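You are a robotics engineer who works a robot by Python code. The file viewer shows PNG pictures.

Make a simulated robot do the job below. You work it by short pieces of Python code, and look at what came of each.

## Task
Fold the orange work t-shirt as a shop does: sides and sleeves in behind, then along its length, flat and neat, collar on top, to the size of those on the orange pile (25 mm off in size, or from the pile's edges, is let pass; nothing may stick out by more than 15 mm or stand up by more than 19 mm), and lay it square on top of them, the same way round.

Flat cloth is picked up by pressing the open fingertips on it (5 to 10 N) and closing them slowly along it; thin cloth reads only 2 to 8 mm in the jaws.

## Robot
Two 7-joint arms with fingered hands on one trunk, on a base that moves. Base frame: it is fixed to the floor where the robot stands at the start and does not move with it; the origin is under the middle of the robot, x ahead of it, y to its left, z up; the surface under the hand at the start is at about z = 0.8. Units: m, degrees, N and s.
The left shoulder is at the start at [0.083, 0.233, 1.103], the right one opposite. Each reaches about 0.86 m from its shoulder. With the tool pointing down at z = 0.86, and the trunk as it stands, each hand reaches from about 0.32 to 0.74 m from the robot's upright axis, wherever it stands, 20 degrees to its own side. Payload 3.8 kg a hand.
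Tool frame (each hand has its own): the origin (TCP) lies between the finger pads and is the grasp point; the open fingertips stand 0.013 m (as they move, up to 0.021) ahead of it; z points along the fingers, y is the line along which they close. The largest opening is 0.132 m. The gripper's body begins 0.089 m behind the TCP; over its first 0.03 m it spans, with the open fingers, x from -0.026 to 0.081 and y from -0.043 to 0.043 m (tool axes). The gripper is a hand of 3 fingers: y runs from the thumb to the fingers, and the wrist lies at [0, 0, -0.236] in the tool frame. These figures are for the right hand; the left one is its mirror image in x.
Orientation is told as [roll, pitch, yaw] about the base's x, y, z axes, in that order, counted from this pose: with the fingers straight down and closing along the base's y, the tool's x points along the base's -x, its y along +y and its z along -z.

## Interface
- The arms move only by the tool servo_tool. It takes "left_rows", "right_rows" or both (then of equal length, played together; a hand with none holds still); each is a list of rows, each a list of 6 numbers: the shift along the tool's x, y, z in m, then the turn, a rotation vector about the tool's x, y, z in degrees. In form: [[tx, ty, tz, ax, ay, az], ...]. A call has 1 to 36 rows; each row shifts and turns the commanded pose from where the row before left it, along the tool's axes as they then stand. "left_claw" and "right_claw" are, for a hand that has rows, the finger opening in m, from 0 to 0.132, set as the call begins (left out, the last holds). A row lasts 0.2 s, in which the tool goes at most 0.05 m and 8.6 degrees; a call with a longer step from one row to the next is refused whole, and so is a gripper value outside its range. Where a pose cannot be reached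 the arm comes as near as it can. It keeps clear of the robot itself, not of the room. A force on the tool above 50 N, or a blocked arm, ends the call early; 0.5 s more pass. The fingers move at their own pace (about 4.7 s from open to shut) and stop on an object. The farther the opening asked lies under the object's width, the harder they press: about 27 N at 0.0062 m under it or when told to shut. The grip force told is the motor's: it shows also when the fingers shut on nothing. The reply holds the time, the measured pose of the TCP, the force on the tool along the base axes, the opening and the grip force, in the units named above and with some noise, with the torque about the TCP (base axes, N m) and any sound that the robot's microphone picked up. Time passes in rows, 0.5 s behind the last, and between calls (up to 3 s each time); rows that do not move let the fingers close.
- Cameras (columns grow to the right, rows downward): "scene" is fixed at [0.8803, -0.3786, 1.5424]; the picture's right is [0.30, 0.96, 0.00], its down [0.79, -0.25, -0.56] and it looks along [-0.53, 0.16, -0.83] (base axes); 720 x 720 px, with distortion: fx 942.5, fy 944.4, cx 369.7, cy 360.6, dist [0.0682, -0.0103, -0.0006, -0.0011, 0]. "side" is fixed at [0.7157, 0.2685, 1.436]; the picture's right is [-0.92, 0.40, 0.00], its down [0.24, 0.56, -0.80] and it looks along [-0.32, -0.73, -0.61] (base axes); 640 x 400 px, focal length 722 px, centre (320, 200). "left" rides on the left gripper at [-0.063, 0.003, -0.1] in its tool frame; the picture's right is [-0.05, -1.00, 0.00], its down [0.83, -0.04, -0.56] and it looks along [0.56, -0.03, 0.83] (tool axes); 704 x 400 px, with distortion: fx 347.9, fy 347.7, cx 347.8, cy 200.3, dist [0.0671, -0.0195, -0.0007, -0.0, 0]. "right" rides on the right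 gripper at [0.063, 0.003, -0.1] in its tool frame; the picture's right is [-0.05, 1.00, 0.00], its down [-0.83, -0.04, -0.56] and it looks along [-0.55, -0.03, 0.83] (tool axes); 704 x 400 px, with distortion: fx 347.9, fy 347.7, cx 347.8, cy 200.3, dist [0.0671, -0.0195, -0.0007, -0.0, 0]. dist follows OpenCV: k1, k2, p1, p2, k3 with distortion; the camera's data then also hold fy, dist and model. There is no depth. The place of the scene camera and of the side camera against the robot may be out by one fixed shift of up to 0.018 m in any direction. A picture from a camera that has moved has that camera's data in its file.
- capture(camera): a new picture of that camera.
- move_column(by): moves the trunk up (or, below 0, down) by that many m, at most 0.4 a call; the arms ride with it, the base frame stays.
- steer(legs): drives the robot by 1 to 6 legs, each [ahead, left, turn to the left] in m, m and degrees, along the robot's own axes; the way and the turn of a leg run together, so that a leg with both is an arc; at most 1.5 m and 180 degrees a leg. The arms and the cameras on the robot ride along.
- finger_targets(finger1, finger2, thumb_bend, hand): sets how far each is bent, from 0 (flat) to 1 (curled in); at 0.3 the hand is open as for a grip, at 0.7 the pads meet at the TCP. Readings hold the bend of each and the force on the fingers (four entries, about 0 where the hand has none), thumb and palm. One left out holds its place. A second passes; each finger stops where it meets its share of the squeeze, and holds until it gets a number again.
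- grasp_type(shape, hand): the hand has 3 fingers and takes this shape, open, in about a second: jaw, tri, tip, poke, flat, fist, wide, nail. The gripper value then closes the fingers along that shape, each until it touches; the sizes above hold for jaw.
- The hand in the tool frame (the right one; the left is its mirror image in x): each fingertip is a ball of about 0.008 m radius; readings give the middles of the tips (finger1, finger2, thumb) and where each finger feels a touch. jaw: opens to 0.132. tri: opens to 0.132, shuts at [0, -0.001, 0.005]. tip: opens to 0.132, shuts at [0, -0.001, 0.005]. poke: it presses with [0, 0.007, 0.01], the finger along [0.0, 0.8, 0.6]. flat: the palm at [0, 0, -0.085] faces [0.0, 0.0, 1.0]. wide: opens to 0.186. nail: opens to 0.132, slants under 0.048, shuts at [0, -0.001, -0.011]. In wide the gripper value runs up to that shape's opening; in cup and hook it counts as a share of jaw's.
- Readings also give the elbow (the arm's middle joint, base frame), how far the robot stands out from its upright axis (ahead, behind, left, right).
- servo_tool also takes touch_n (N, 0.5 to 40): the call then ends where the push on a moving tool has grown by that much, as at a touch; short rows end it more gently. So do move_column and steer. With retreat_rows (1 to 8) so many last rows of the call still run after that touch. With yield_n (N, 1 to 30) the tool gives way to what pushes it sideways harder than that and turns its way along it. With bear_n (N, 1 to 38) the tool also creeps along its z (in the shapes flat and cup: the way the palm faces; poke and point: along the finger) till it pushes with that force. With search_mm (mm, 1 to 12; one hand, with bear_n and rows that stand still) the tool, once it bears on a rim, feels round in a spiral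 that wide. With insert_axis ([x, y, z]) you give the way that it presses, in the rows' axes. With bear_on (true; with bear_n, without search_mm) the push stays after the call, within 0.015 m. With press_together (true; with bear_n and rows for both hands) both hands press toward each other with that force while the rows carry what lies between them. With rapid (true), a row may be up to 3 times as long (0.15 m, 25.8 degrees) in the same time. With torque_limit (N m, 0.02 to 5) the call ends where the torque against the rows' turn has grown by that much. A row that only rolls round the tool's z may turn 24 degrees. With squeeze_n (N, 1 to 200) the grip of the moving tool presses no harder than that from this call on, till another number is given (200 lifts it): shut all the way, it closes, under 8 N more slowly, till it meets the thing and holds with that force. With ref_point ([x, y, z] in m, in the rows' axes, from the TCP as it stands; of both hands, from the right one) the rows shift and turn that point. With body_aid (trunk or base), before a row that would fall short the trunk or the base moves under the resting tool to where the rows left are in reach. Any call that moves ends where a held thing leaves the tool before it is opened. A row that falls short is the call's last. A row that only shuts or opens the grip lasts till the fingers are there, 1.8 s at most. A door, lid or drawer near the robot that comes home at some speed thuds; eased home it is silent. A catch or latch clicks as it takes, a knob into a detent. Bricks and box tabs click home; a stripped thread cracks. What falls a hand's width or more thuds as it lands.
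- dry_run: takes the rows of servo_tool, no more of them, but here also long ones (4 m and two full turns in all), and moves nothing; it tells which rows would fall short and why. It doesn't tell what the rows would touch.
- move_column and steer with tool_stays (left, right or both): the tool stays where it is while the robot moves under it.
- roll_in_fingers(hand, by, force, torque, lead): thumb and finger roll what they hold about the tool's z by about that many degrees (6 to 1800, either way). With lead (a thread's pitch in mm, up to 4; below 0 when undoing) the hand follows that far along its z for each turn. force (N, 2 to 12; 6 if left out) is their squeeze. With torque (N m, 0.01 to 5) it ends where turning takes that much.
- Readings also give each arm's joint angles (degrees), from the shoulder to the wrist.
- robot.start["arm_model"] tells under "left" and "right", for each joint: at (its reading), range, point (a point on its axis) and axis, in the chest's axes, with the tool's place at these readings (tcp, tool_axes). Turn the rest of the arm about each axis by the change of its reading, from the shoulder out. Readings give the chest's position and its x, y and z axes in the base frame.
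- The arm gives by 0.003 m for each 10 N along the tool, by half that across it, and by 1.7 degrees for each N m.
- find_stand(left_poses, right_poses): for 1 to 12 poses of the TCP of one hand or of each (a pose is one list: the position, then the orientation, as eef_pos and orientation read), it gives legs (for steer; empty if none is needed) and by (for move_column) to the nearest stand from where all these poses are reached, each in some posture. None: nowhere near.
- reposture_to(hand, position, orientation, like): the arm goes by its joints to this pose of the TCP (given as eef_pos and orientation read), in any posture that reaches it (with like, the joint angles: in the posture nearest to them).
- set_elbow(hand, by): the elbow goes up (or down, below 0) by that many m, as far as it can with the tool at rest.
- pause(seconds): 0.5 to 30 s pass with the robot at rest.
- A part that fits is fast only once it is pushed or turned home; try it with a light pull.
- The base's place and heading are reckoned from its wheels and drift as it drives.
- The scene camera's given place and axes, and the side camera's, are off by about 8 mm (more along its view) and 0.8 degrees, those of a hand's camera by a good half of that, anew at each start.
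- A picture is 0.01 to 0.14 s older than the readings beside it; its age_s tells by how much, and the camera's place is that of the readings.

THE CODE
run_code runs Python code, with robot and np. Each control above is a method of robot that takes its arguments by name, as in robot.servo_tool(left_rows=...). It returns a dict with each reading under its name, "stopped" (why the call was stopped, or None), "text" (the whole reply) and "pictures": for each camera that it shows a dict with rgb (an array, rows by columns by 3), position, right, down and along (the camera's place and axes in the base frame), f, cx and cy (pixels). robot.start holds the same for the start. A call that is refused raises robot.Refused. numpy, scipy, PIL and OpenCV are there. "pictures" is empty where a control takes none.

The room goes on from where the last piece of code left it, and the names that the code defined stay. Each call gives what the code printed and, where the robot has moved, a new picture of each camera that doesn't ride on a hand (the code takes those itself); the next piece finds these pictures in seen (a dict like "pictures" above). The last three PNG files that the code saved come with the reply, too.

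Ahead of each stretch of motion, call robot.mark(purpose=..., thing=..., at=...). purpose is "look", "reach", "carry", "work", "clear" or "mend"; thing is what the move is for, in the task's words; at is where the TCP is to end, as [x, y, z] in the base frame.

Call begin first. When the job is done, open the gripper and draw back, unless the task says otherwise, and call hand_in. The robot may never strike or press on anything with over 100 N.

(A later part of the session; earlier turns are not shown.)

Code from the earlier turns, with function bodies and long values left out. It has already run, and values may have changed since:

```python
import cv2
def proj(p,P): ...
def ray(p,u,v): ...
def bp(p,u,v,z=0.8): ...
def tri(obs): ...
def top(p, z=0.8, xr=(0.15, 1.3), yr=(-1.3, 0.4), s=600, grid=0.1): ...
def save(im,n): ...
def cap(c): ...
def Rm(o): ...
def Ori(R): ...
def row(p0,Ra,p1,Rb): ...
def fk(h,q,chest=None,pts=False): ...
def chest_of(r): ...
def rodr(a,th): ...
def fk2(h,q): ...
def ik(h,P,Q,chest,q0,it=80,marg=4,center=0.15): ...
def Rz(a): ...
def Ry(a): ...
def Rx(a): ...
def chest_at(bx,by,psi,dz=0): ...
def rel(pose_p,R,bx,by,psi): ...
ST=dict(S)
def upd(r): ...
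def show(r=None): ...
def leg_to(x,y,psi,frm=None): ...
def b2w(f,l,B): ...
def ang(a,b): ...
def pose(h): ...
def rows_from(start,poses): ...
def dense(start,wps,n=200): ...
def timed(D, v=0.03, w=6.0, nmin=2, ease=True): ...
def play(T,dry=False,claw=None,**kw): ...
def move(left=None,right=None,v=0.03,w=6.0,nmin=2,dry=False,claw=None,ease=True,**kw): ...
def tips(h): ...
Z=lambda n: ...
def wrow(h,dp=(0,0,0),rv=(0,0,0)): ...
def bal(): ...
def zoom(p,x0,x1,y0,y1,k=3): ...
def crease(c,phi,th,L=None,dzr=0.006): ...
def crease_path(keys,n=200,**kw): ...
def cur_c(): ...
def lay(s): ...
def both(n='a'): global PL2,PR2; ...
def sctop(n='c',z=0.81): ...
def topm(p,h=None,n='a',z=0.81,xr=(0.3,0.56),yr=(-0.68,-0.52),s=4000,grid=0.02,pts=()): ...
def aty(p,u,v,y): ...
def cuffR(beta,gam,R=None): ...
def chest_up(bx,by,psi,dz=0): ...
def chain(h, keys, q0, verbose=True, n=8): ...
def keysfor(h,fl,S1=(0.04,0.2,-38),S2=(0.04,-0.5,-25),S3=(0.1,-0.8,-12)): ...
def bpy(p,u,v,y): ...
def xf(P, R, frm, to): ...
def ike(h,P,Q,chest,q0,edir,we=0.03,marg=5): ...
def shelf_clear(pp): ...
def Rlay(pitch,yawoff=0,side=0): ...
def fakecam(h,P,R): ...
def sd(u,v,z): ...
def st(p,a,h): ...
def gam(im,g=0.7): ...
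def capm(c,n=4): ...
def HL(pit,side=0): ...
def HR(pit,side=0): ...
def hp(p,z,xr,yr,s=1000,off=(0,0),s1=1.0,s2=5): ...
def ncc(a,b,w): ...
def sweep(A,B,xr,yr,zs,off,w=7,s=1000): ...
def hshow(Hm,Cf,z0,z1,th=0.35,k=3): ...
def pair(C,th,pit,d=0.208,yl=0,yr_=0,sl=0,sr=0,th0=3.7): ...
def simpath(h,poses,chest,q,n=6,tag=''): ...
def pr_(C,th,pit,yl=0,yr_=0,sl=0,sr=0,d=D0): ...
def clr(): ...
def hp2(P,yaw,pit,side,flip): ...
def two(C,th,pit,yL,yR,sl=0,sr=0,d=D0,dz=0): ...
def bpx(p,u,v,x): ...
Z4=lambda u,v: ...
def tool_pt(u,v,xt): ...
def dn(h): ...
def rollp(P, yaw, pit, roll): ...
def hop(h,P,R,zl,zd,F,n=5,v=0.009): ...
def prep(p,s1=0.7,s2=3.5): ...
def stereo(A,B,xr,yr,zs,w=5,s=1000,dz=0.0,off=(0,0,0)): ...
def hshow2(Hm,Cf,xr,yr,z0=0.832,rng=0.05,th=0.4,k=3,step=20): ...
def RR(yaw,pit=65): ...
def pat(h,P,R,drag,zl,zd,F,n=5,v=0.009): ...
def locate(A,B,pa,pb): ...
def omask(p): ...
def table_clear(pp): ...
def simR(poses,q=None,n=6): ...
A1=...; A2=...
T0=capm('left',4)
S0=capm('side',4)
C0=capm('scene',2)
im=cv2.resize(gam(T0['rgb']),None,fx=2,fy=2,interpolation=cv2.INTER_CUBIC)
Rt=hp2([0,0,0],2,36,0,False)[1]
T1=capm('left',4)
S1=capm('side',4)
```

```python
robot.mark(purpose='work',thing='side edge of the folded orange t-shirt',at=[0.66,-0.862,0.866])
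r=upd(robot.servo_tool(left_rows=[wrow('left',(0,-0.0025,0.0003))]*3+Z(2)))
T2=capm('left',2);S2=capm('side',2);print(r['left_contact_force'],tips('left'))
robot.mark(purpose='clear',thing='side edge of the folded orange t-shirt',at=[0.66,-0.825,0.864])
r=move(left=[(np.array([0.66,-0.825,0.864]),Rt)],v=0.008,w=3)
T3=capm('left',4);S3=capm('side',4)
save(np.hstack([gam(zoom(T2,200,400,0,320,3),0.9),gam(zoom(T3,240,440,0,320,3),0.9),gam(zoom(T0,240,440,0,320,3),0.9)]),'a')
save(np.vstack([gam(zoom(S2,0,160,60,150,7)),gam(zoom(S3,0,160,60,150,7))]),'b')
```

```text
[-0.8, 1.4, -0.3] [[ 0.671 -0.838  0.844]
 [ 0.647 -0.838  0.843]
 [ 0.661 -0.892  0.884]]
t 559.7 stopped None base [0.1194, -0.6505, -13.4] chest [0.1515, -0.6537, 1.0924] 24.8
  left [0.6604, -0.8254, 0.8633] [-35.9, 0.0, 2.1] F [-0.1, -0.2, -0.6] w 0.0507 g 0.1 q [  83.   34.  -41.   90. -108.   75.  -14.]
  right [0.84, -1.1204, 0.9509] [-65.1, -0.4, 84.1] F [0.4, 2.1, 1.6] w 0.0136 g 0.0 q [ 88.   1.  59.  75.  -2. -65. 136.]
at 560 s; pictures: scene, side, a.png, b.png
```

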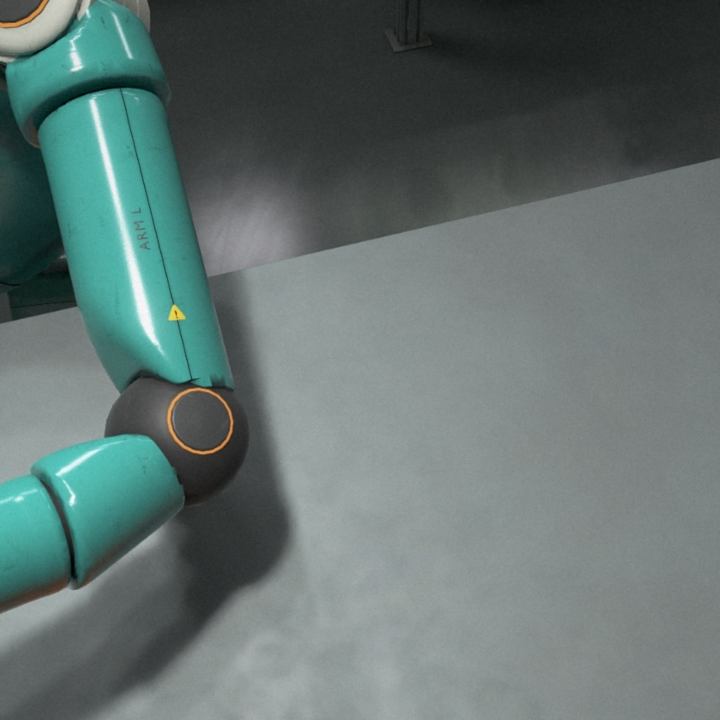

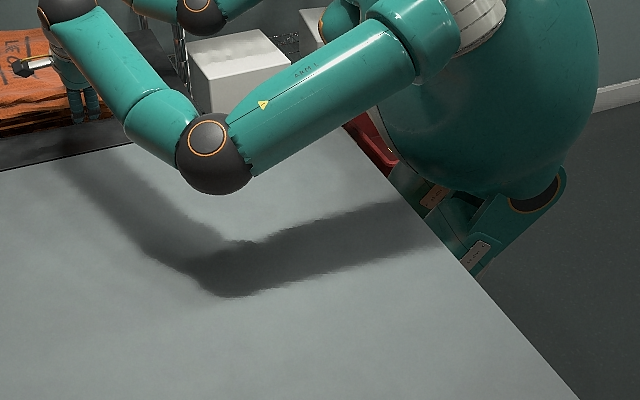

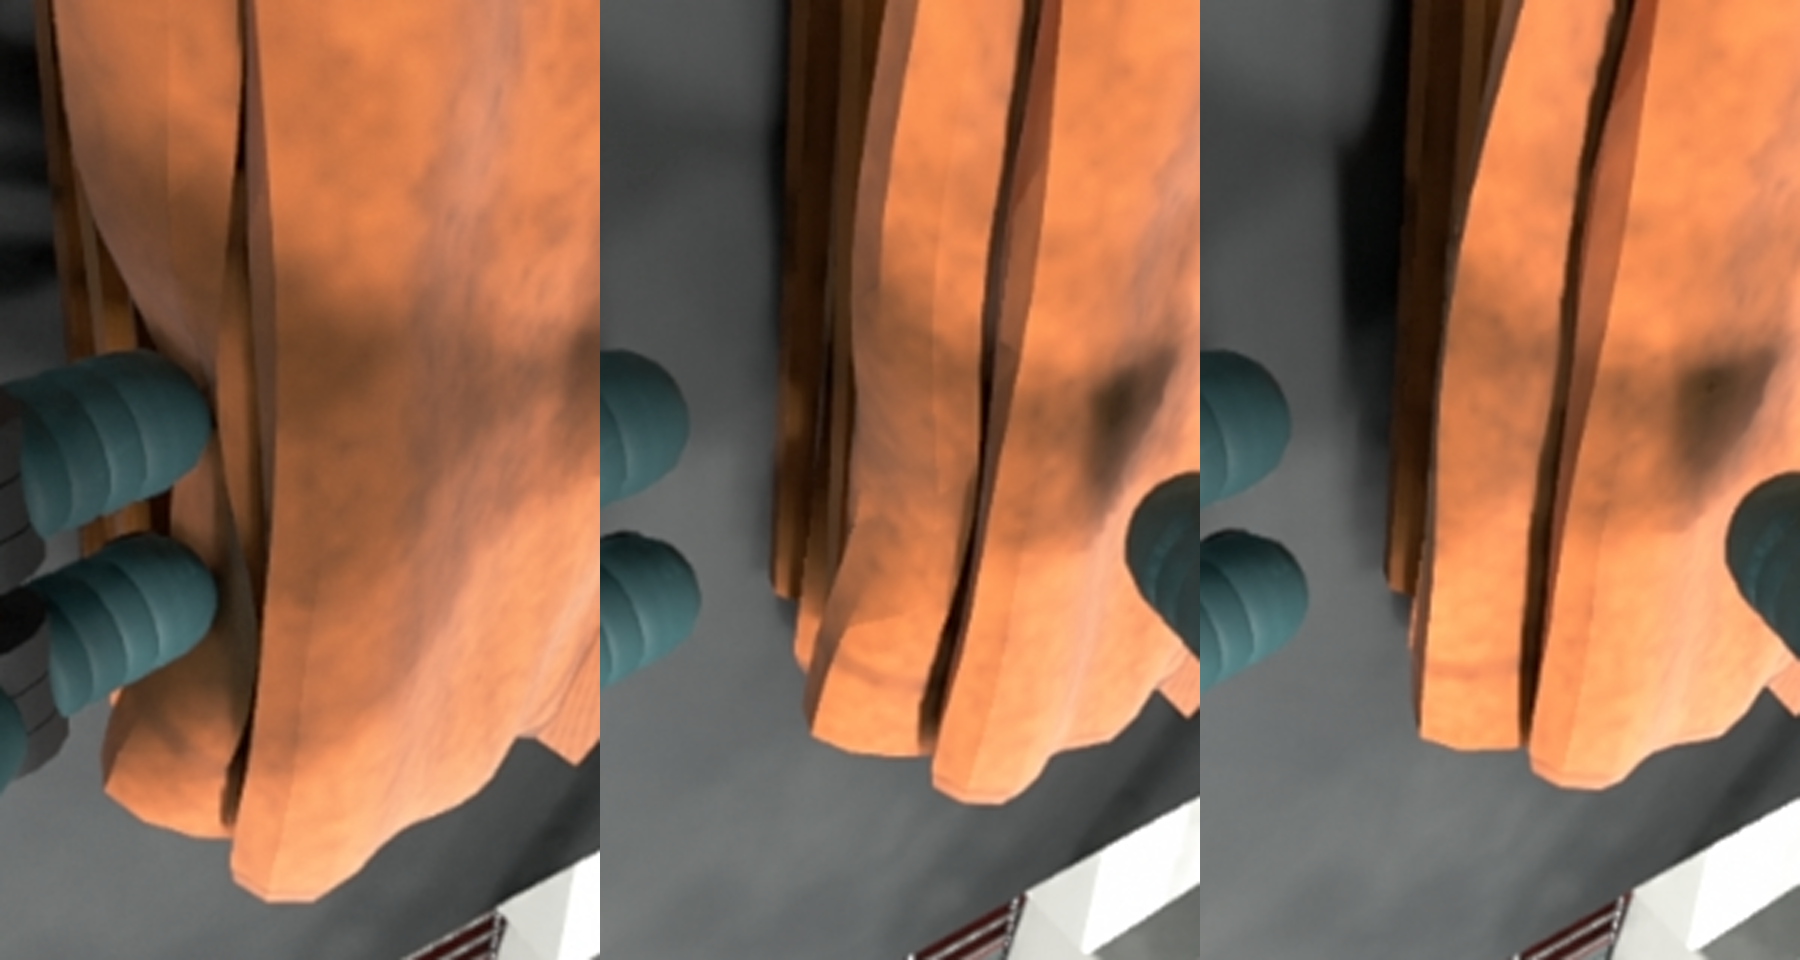

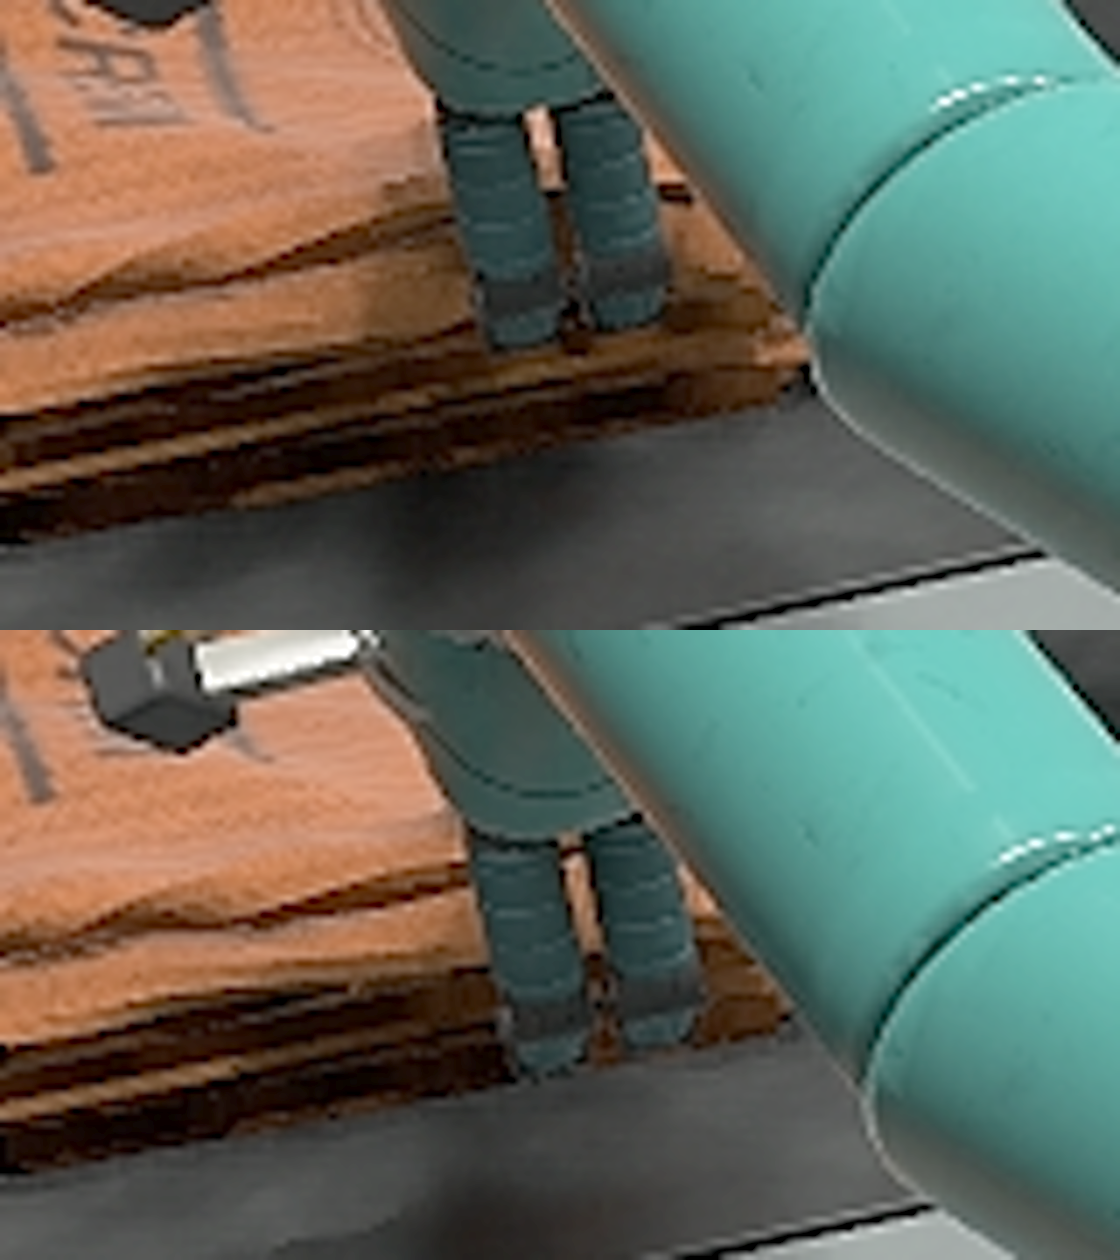

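```python
robot.mark(purpose='work',thing='hem corner of the folded orange t-shirt',at=[0.628,-0.862,0.865])
wp=[(np.array([0.640,-0.826,0.863]),Rt),(np.array([0.629,-0.834,0.862]),Rt),(np.array([0.628,-0.846,0.863]),Rt),(np.array([0.628,-0.861,0.865]),Rt)]
r=move(left=wp,v=0.006,w=3)
T4=capm('left',2);S4=capm('side',2);print(tips('left'))
save(np.hstack([gam(zoom(T4,200,400,0,320,3),0.9),gam(zoom(T3,240,440,0,320,3),0.9)]),'a')
save(np.vstack([gam(zoom(S3,0,160,60,150,7)),gam(zoom(S4,0,160,60,150,7))]),'b')
```

```text
t 562.8 stopped None base [0.1194, -0.6505, -13.4] chest [0.1515, -0.6536, 1.0924] 24.8
  left [0.6278, -0.8609, 0.8656] [-36.2, 0.1, 1.8] F [0.1, 1.0, -0.4] w 0.0507 g 0.0 q [  84.   30.  -42.   92. -112.   76.   -9.]
  right [0.8401, -1.1201, 0.9509] [-65.1, -0.4, 84.1] F [0.3, 2.1, 1.5] w 0.0136 g 0.1 q [ 88.   1.  59.  75.  -2. -65. 136.]
[[ 0.639 -0.837  0.843]
 [ 0.615 -0.837  0.842]
 [ 0.629 -0.89   0.883]]
at 563 s; pictures: scene, side, a.png, b.png
```

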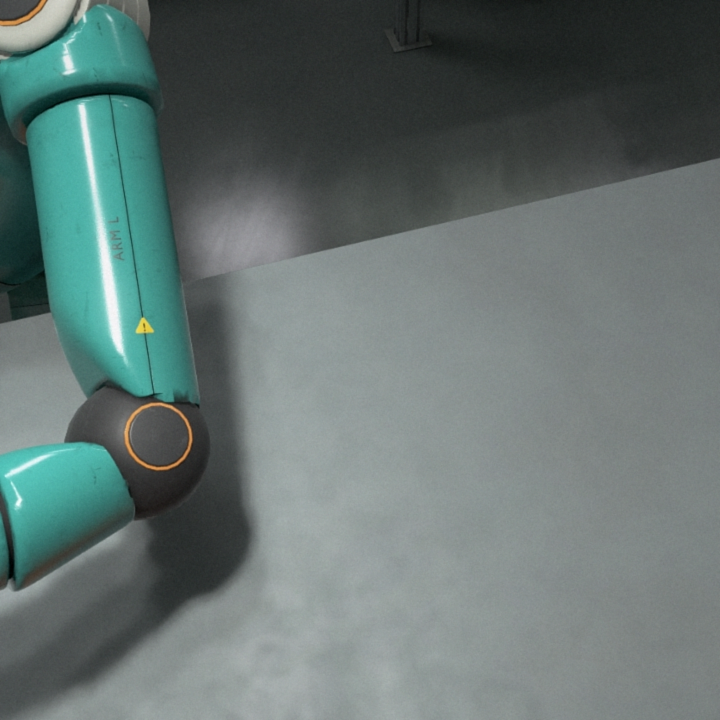

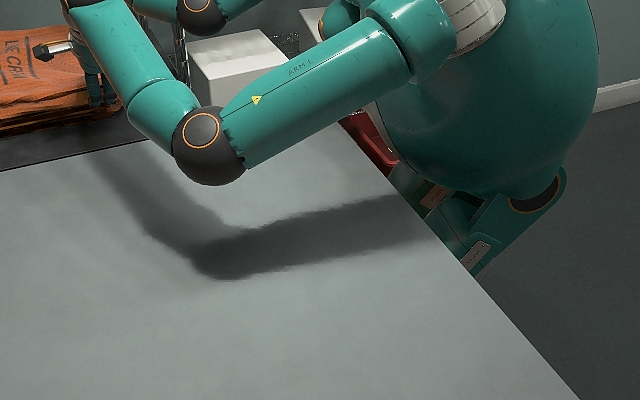

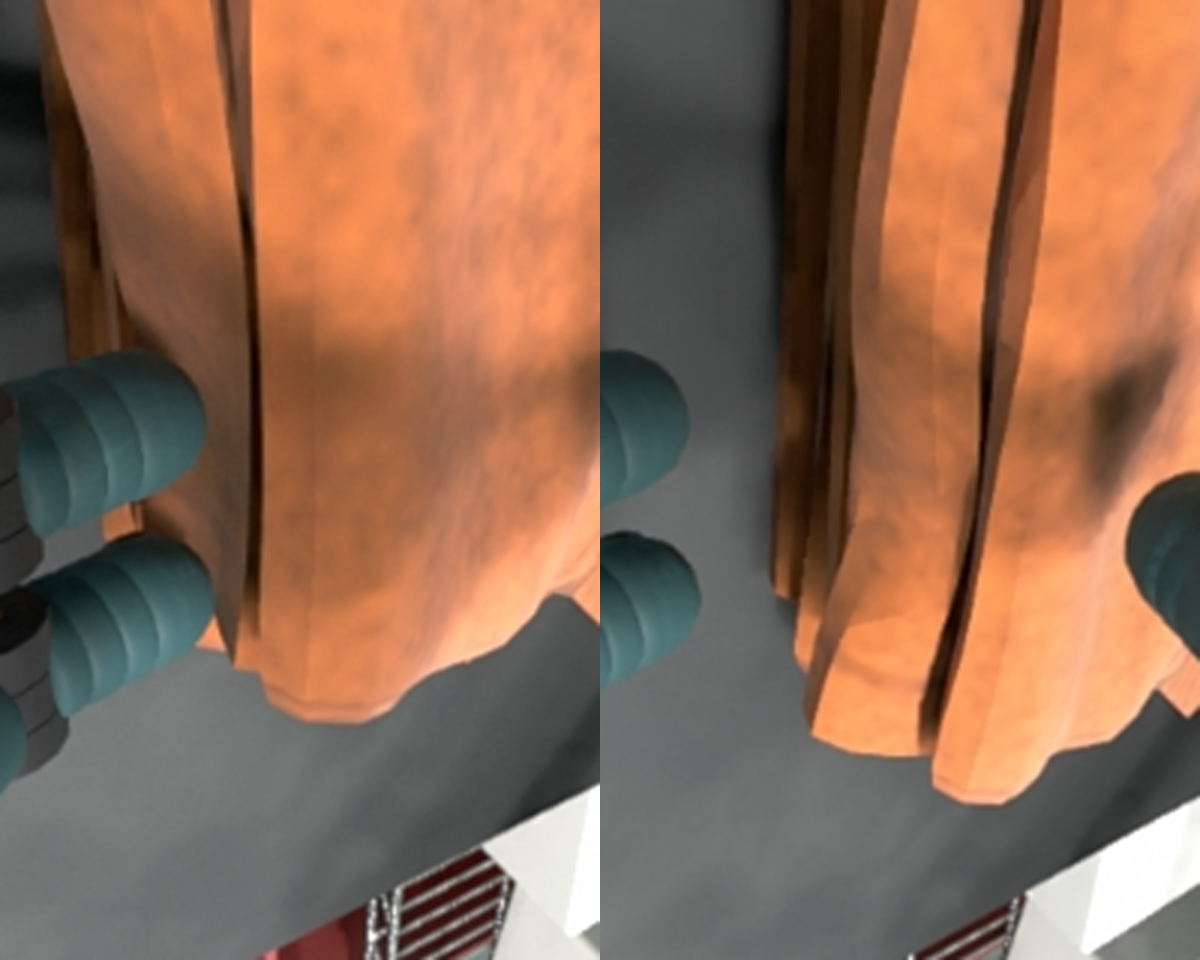

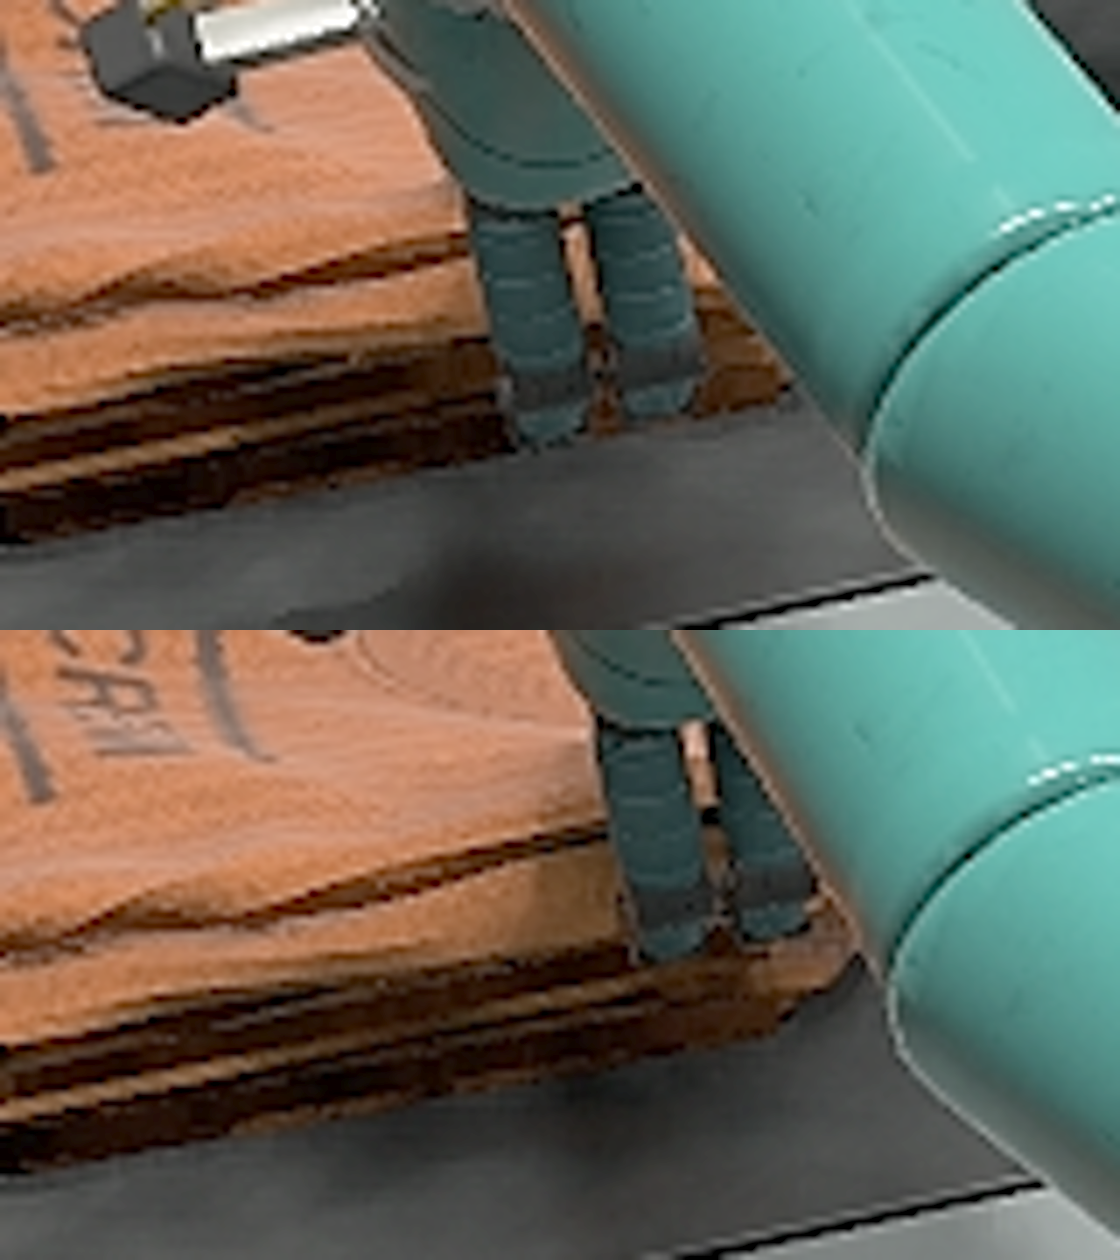

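```python
robot.mark(purpose='reach',thing='side edge of the folded orange t-shirt',at=[0.70,-0.825,0.864])
wp=[(np.array([0.630,-0.838,0.864]),Rt),(np.array([0.645,-0.826,0.864]),Rt),(np.array([0.70,-0.825,0.864]),Rt)]
r=move(left=wp,v=0.012,w=3)
T5=capm('left',4);S5=capm('side',4);print(tips('left'))
save(cv2.resize(gam(T5['rgb'],0.9),None,fx=2,fy=2,interpolation=cv2.INTER_CUBIC),'a')
save(np.vstack([gam(zoom(S0,0,160,60,150,7)),gam(zoom(S5,0,160,60,150,7))]),'b')
```

```text
t 565.3 stopped None base [0.1194, -0.6505, -13.4] chest [0.1515, -0.6537, 1.0924] 24.8
  left [0.6997, -0.8255, 0.8639] [-36.2, 0.2, 1.7] F [0.2, 0.1, -0.3] w 0.0503 g 0.1 q [  85.   33.  -39.   79. -105.   75.  -23.]
  right [0.8401, -1.1203, 0.9508] [-65.1, -0.4, 84.1] F [0.4, 2.1, 1.5] w 0.0136 g 0.0 q [ 88.   1.  59.  75.  -2. -65. 136.]
[[ 0.711 -0.801  0.841]
 [ 0.687 -0.802  0.841]
 [ 0.701 -0.855  0.881]]
at 565 s; pictures: scene, side, a.png, b.png
```

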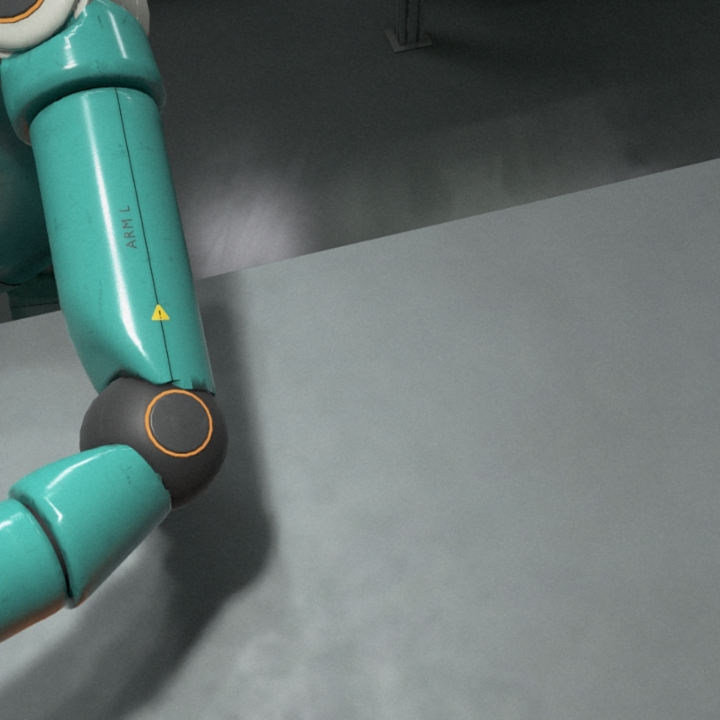

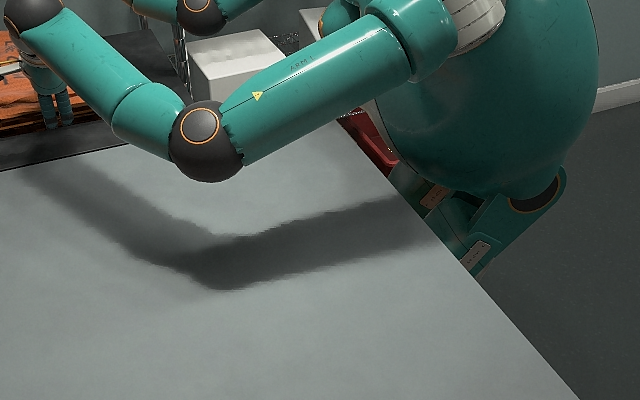

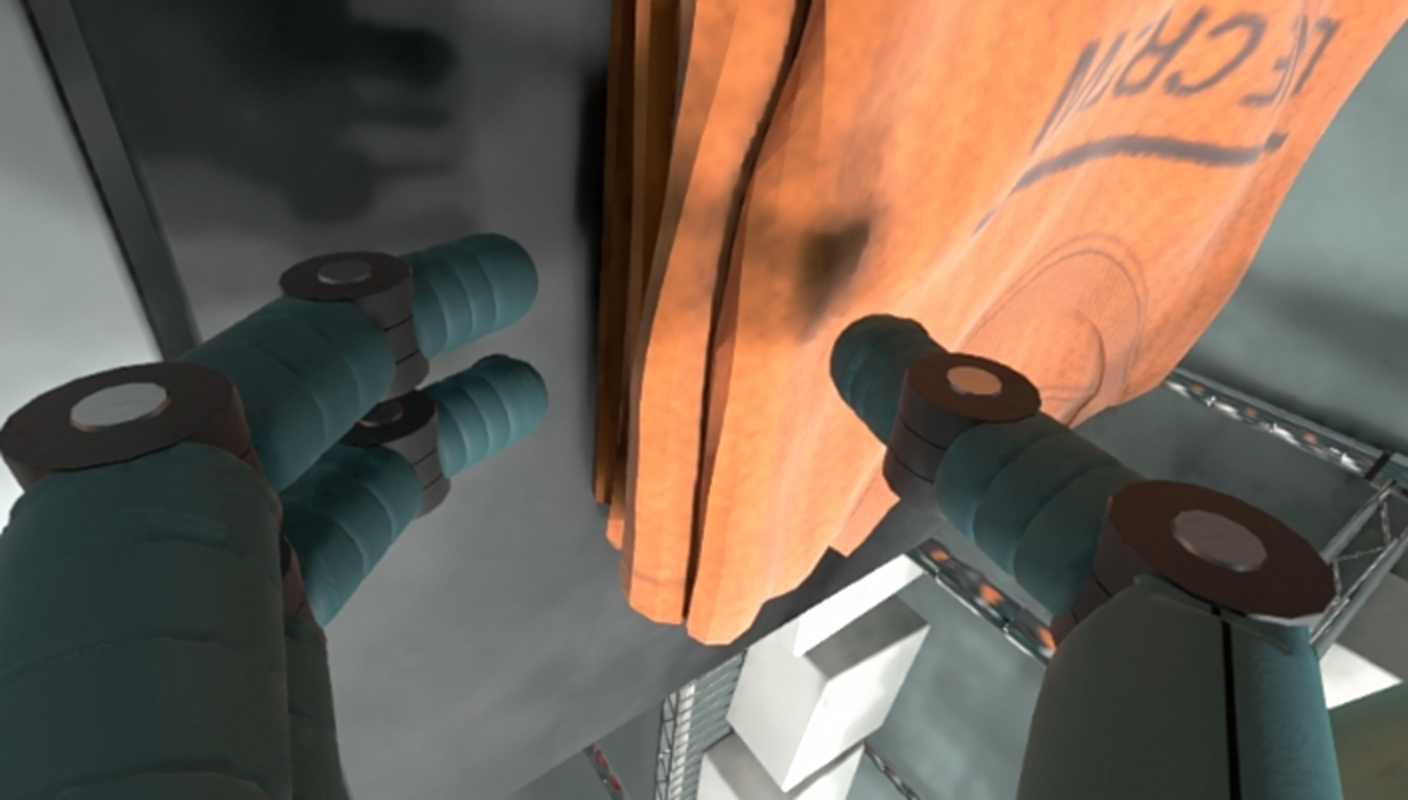

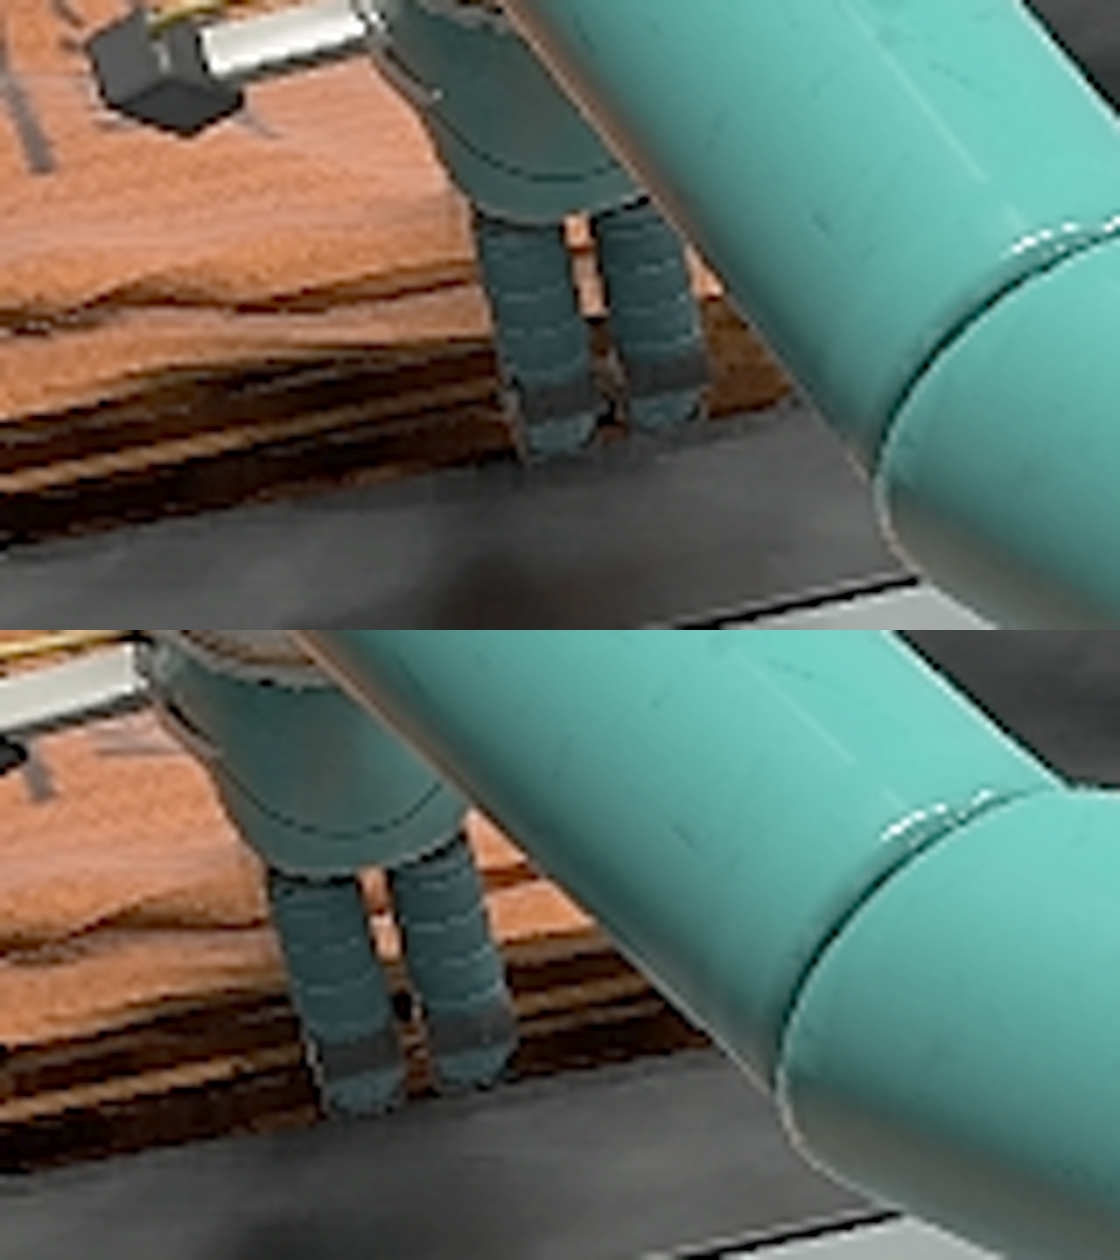

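```python
im=cv2.resize(gam(T5['rgb'],0.9),None,fx=4,fy=4,interpolation=cv2.INTER_CUBIC)
for (u,v) in [(628,491),(626,440),(632,380),(637,300),(642,220),(655,140),(668,70),(683,0)]:
    P=bp(T0,u/2,v/2,0.843);q=proj(T5,P)*4;print(P.round(4));cv2.circle(im,(int(q[0]),int(q[1])),4,(0,255,0),-1)
for (u,v) in [(700,512),(708,440),(716,380),(722,300),(730,220),(740,140),(752,70),(768,0)]:
    P=bp(T0,u/2,v/2,0.848);q=proj(T5,P)*4;print(P.round(4));cv2.circle(im,(int(q[0]),int(q[1])),4,(0,0,255),-1)
for (u,v) in [(606,390),(610,250),(616,120),(621,0)]:
    P=bp(T0,u/2,v/2,0.803);q=proj(T5,P)*4;print(P.round(4));cv2.circle(im,(int(q[0]),int(q[1])),4,(255,255,255),-1)
save(im[0:1400,1000:1800],'a')
```

```text
[ 0.621 -0.822  0.843]
[ 0.635 -0.821  0.843]
[ 0.649 -0.822  0.843]
[ 0.666 -0.822  0.843]
[ 0.681 -0.823  0.843]
[ 0.694 -0.825  0.843]
[ 0.704 -0.827  0.843]
[ 0.714 -0.829  0.843]
[ 0.611 -0.839  0.848]
[ 0.632 -0.839  0.848]
[ 0.647 -0.839  0.848]
[ 0.665 -0.839  0.848]
[ 0.681 -0.838  0.848]
[ 0.695 -0.839  0.848]
[ 0.705 -0.839  0.848]
[ 0.715 -0.841  0.848]
[ 0.62  -0.84   0.803]
[ 0.659 -0.84   0.803]
[ 0.688 -0.841  0.803]
[ 0.71  -0.842  0.803]
at 565 s; pictures: a.png
```

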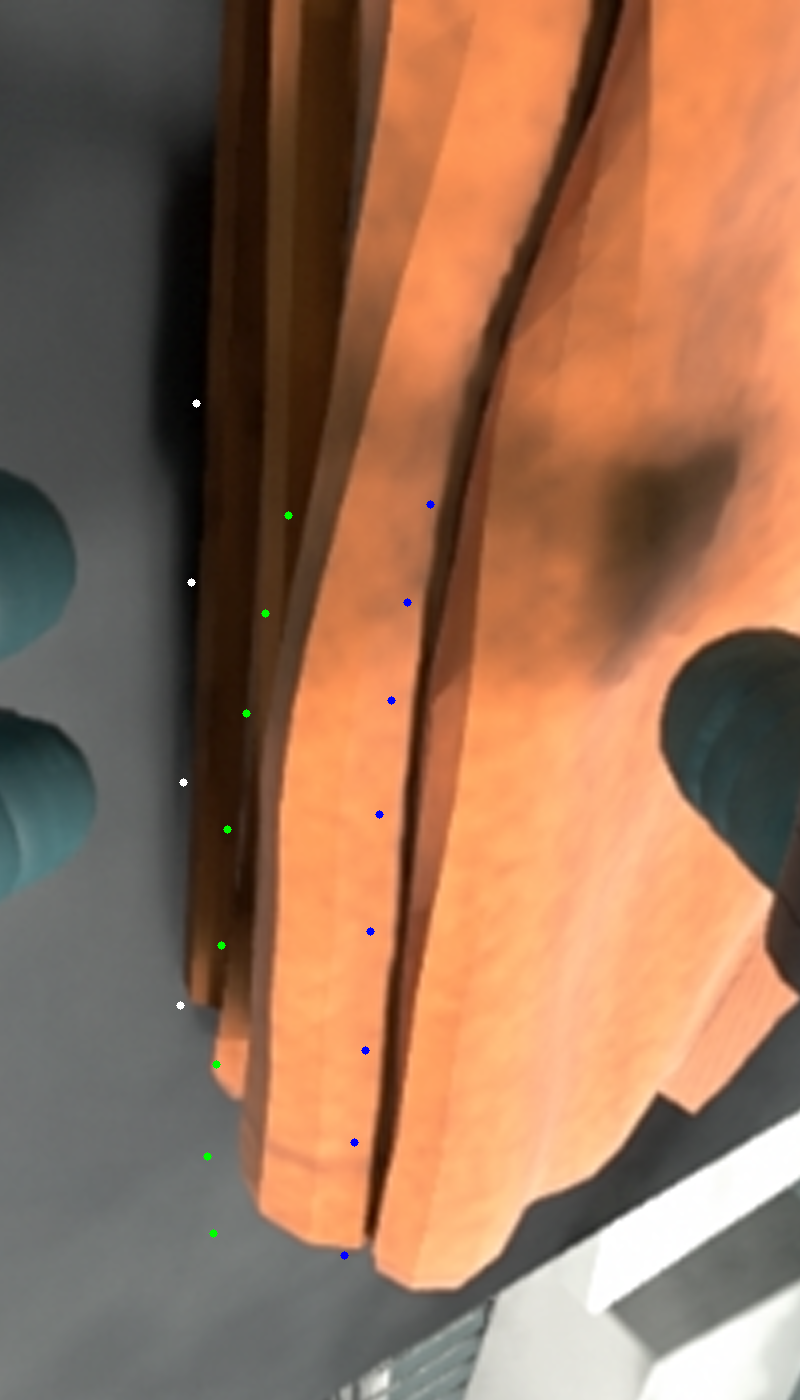

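```python
A1o,A2o=A1,A2
wp=[hp2([0.702,-0.822,0.90],10,32,0,False),hp2([0.708,-0.833,0.955],50,22,0,False),hp2([0.715,-0.845,0.99],90,14,0,False)]
r=move(left=wp,v=0.02,w=7,dry=True);print(r['text'][:200] if isinstance(r,dict) else r)
if 'every row' in r['text']:
    robot.mark(purpose='clear',thing='folded orange t-shirt',at=[0.715,-0.845,0.99])
    r=move(left=wp,v=0.02,w=7,claw={'left':0.09})
    A1=capm('left',4)
    save(np.vstack([cv2.resize(gam(q['rgb'],0.9),None,fx=2,fy=2,interpolation=cv2.INTER_CUBIC) for q in (A1o,A1)]),'a')
```

```text
16 rows: every row is in reach []
every row is in reach
left fingertips at the last pose, as now bent (base frame): [[0.684, -0.833, 0.978], [0.684, -0.857, 0.978], [0.748, -0.845, 0.995]]
t 568.8 stopped None base [0.1193, -0.6505, -13.4] chest [0.1515, -0.6539, 1.0921] 24.9
  left [0.7142, -0.8452, 0.9909] [-14.4, -0.2, 90.4] F [-0.4, 0.2, -0.1] w 0.0898 g 0.1 q [ 117.   14.  -45.   50. -124.  107.   66.]
  right [0.84, -1.1204, 0.9508] [-65.1, -0.4, 84.1] F [0.6, 2.2, 1.4] w 0.0136 g 0.0 q [ 88.   1.  59.  75.  -2. -65. 136.]
at 569 s; pictures: scene, side, a.png
```

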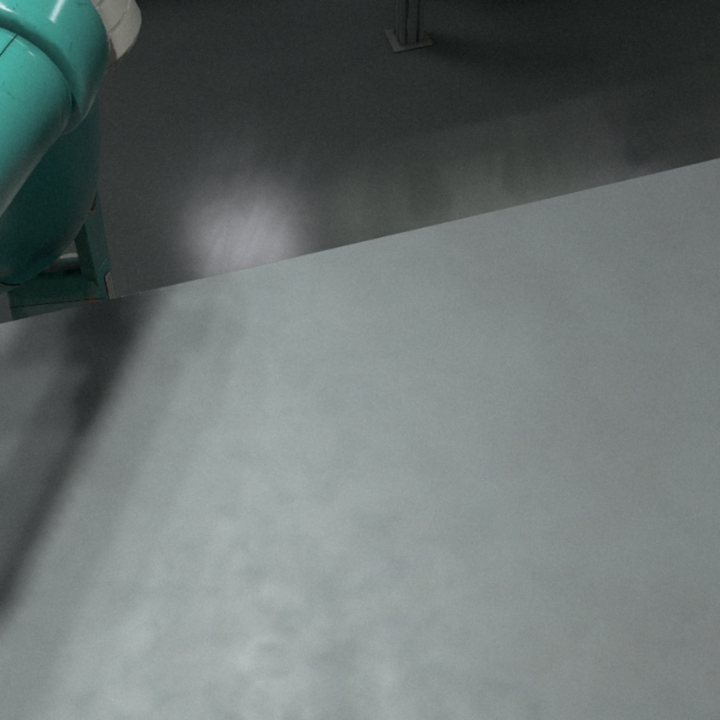

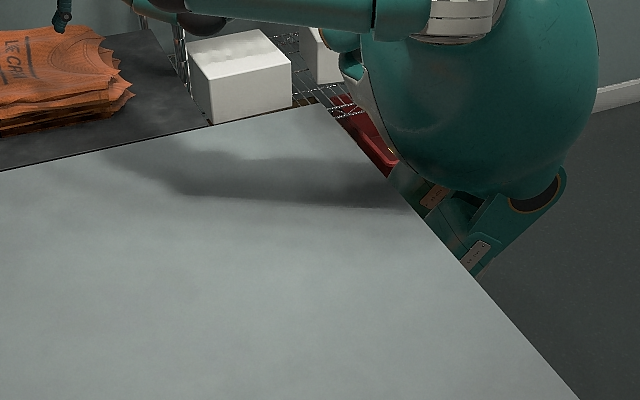

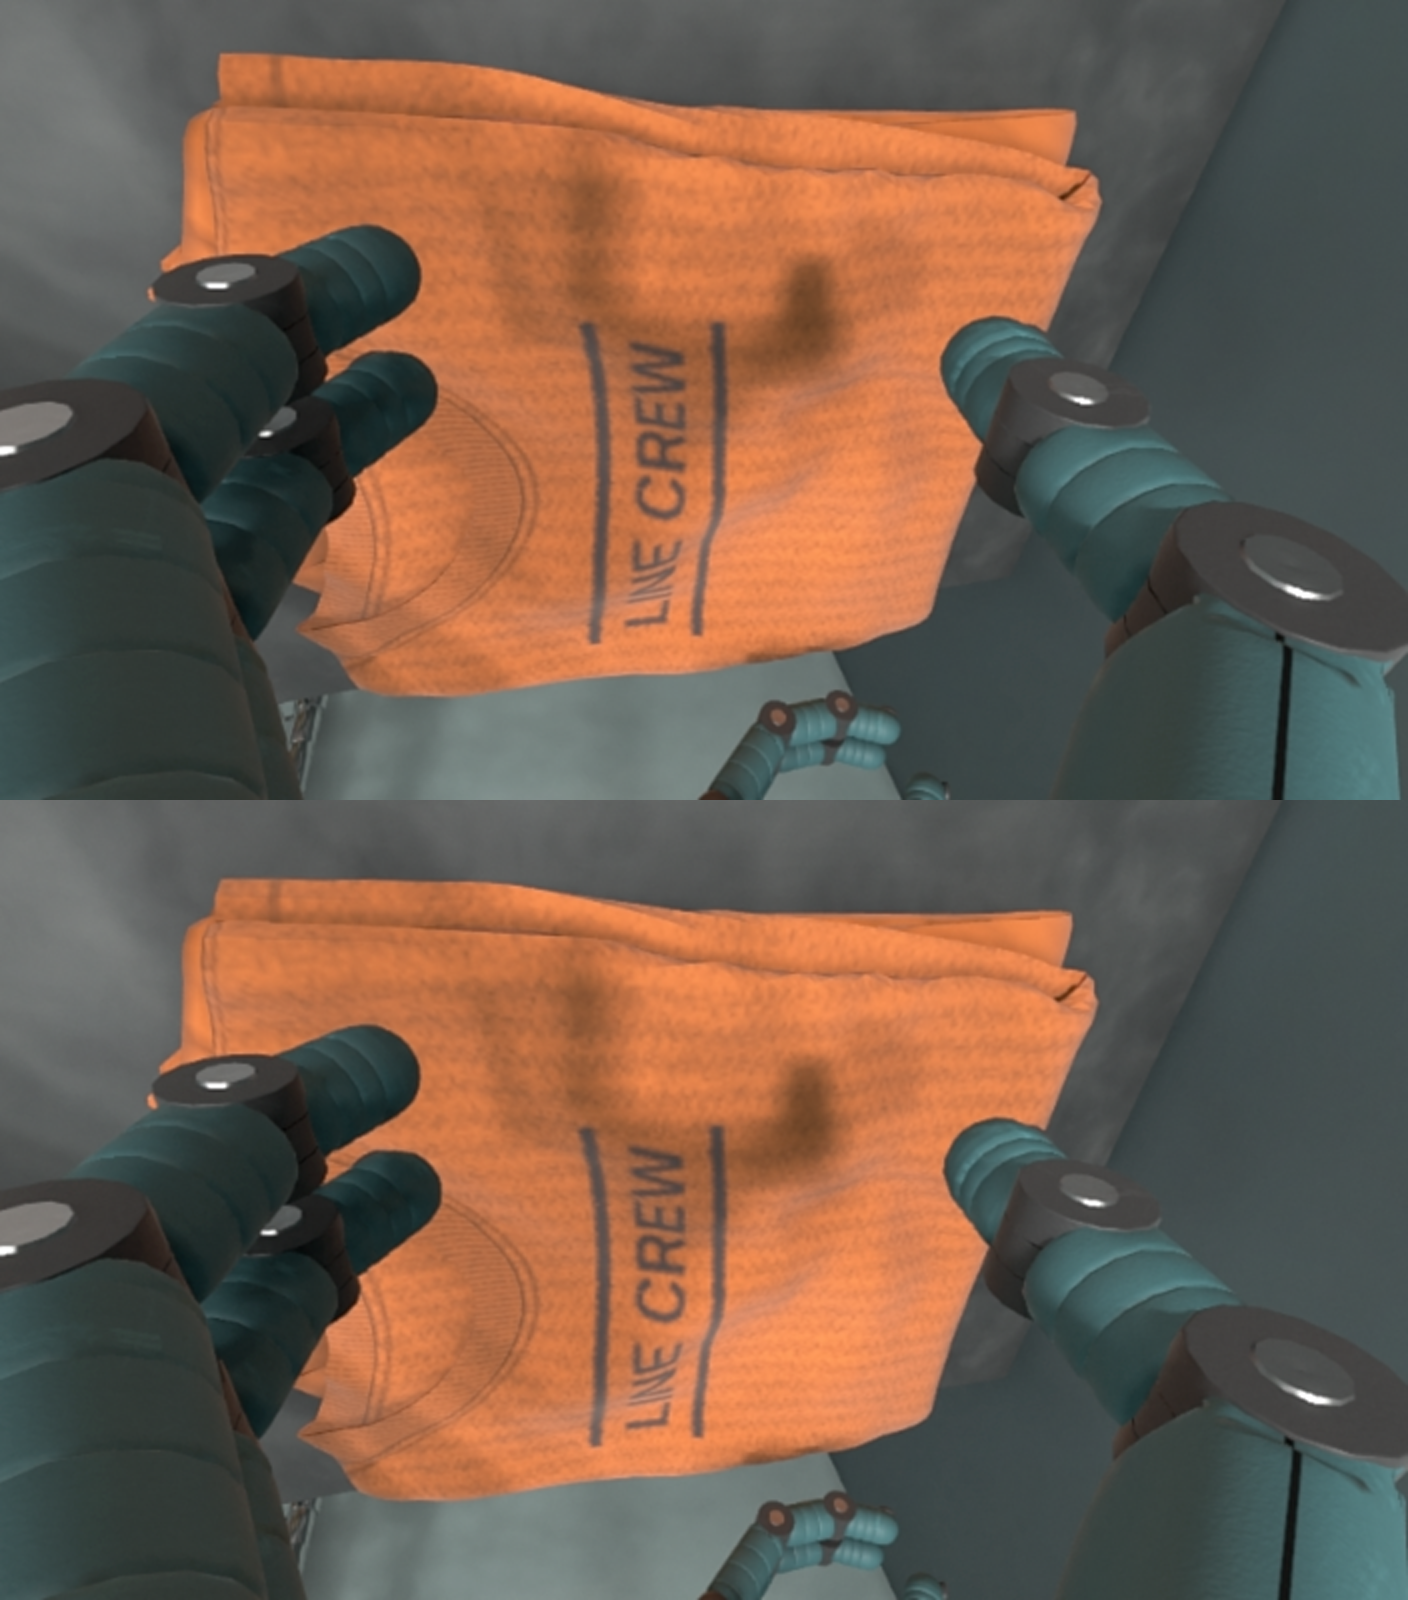

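```python
print(ST['right_elbow'] if 'right_elbow' in ST else [k for k in ST.keys()])
for (u,v) in [(220,79),(330,79),(450,81),(520,87),(600,101),(690,112),(1071,112),(900,111),(216,118),(400,128),(600,138),(700,161)]:
    print((u,v),bp(A1,u/2,v/2,0.843).round(4),bp(A1,u/2,v/2,0.83).round(4))
```

```text
[0.43, -0.8978, 0.948]
(220, 79) [ 0.613 -0.828  0.843] [ 0.609 -0.83   0.83 ]
(330, 79) [ 0.641 -0.826  0.843] [ 0.638 -0.829  0.83 ]
(450, 81) [ 0.674 -0.826  0.843] [ 0.673 -0.828  0.83 ]
(520, 87) [ 0.694 -0.827  0.843] [ 0.695 -0.829  0.83 ]
(600, 101) [ 0.719 -0.83   0.843] [ 0.721 -0.833  0.83 ]
(690, 112) [ 0.75  -0.833  0.843] [ 0.753 -0.836  0.83 ]
(1071, 112) [ 0.901 -0.834  0.843] [ 0.912 -0.837  0.83 ]
(900, 111) [ 0.828 -0.833  0.843] [ 0.836 -0.836  0.83 ]
(216, 118) [ 0.609 -0.838  0.843] [ 0.605 -0.841  0.83 ]
(400, 128) [ 0.657 -0.84   0.843] [ 0.656 -0.843  0.83 ]
(600, 138) [ 0.719 -0.842  0.843] [ 0.721 -0.845  0.83 ]
(700, 161) [ 0.754 -0.85   0.843] [ 0.758 -0.853  0.83 ]
at 569 s; pictures: none, as the robot has not moved
```

```python
Rr=pose('right')[1]
print('a');simR([(np.array([0.83,-1.11,1.0]),Rr),(np.array([0.80,-1.08,1.07]),Rr)])
print('b');simR([(np.array([0.83,-1.11,1.0]),Rr),(np.array([0.79,-1.05,1.08]),RR(82,70))])
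print('c');simR([(np.array([0.835,-1.11,1.0]),Rr),(np.array([0.82,-1.06,1.08]),Rr)])
Rl=pose('left')[1]
simpath('left',[pose('left'),(np.array([0.712,-0.79,1.0]),Rl),hp2([0.68,-0.66,1.05],70,20,0,False)],chest_of(ST),np.array(ST['left_joint angles']))
```

```text
a
  [ 96  -2  64  80  -9 -71 133] err 0.000 elb [ 0.44 -0.88  0.98] wr [ 0.62 -1.09  1.1 ] shelf 0.065 table 0.095
  [104  -7  67  90 -18 -80 133] err 0.000 elb [ 0.45 -0.84  1.02] wr [ 0.59 -1.06  1.17] shelf 0.077 table 0.125
b
  [ 96  -2  64  80  -9 -71 133] err 0.000 elb [ 0.44 -0.88  0.98] wr [ 0.62 -1.09  1.1 ] shelf 0.065 table 0.095
  [101 -13  63  98 -17 -77 135] err 0.000 elb [ 0.44 -0.8   1.  ] wr [ 0.57 -1.02  1.16] shelf 0.080 table 0.122
c
  [ 96  -1  64  78  -9 -70 134] err 0.000 elb [ 0.45 -0.88  0.98] wr [ 0.62 -1.09  1.1 ] shelf 0.065 table 0.095
  [106  -7  66  86 -21 -77 136] err 0.000 elb [ 0.45 -0.83  1.03] wr [ 0.61 -1.04  1.18] shelf 0.083 table 0.129
 l0 [ 118   15  -49   50 -120  105   67] err 0.000 sw 0.59 elb [ 0.53 -0.59  1.12] wr [ 0.66 -0.85  1.22] clear 0.270
 l1 [122  31 -66  67 -99  99  75] err 0.000 sw 0.55 elb [ 0.56 -0.52  1.16] wr [ 0.65 -0.79  1.23] clear 0.276
 l2 [125  62 -70 102 -87  91  62] err 0.000 sw 0.44 elb [ 0.54 -0.35  1.21] wr [ 0.6  -0.63  1.27] clear 0.329
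at 569 s; pictures: none, as the robot has not moved
```

```python
L=[(np.array([0.712,-0.79,1.0]),Rl)];Rw=[(np.array([0.835,-1.11,1.0]),Rr),(np.array([0.82,-1.06,1.08]),Rr)]
r=move(left=L,right=Rw,v=0.018,w=6,dry=True)
if 'every row' in r['text'] and 'short' not in r['text']:
    robot.mark(purpose='clear',thing='folded orange t-shirt',at=[0.82,-1.06,1.08])
    r=move(left=L,right=Rw,v=0.018,w=6,claw={'right':0.09})
    clr()
    A3=capm('left',4);RC=capm('right',4)
    xr,yr=(0.56,0.94),(-1.15,-0.80)
    Hm,Cf=stereo(A1,A3,xr,yr,np.arange(0.815,0.89,0.001))
    save(hshow2(Hm,Cf,xr,yr),'a')
    save(np.vstack([cv2.resize(gam(q['rgb'],0.9),None,fx=2,fy=2,interpolation=cv2.INTER_CUBIC) for q in (A3,RC)]),'b')
else: print(r['text'])
```

```text
11 rows: every row is in reach []
t 571.6 stopped None base [0.1194, -0.6505, -13.4] chest [0.1517, -0.6537, 1.093] 24.8
  left [0.7127, -0.79, 0.9994] [-14.5, -0.1, 90.2] F [0.0, 0.3, -0.4] w 0.0898 g 0.0 q [ 118.   29.  -59.   67. -106.  104.   73.]
  right [0.8203, -1.0599, 1.0797] [-65.1, -0.4, 84.0] F [0.7, 2.0, 1.6] w 0.0904 g 0.1 q [ 98.  -3.  53.  86. -14. -79. 145.]
elbow [ 0.449 -0.859  0.999] wrist [ 0.607 -1.038  1.179] clear 0.098
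at 572 s; pictures: scene, side, a.png, b.png
```

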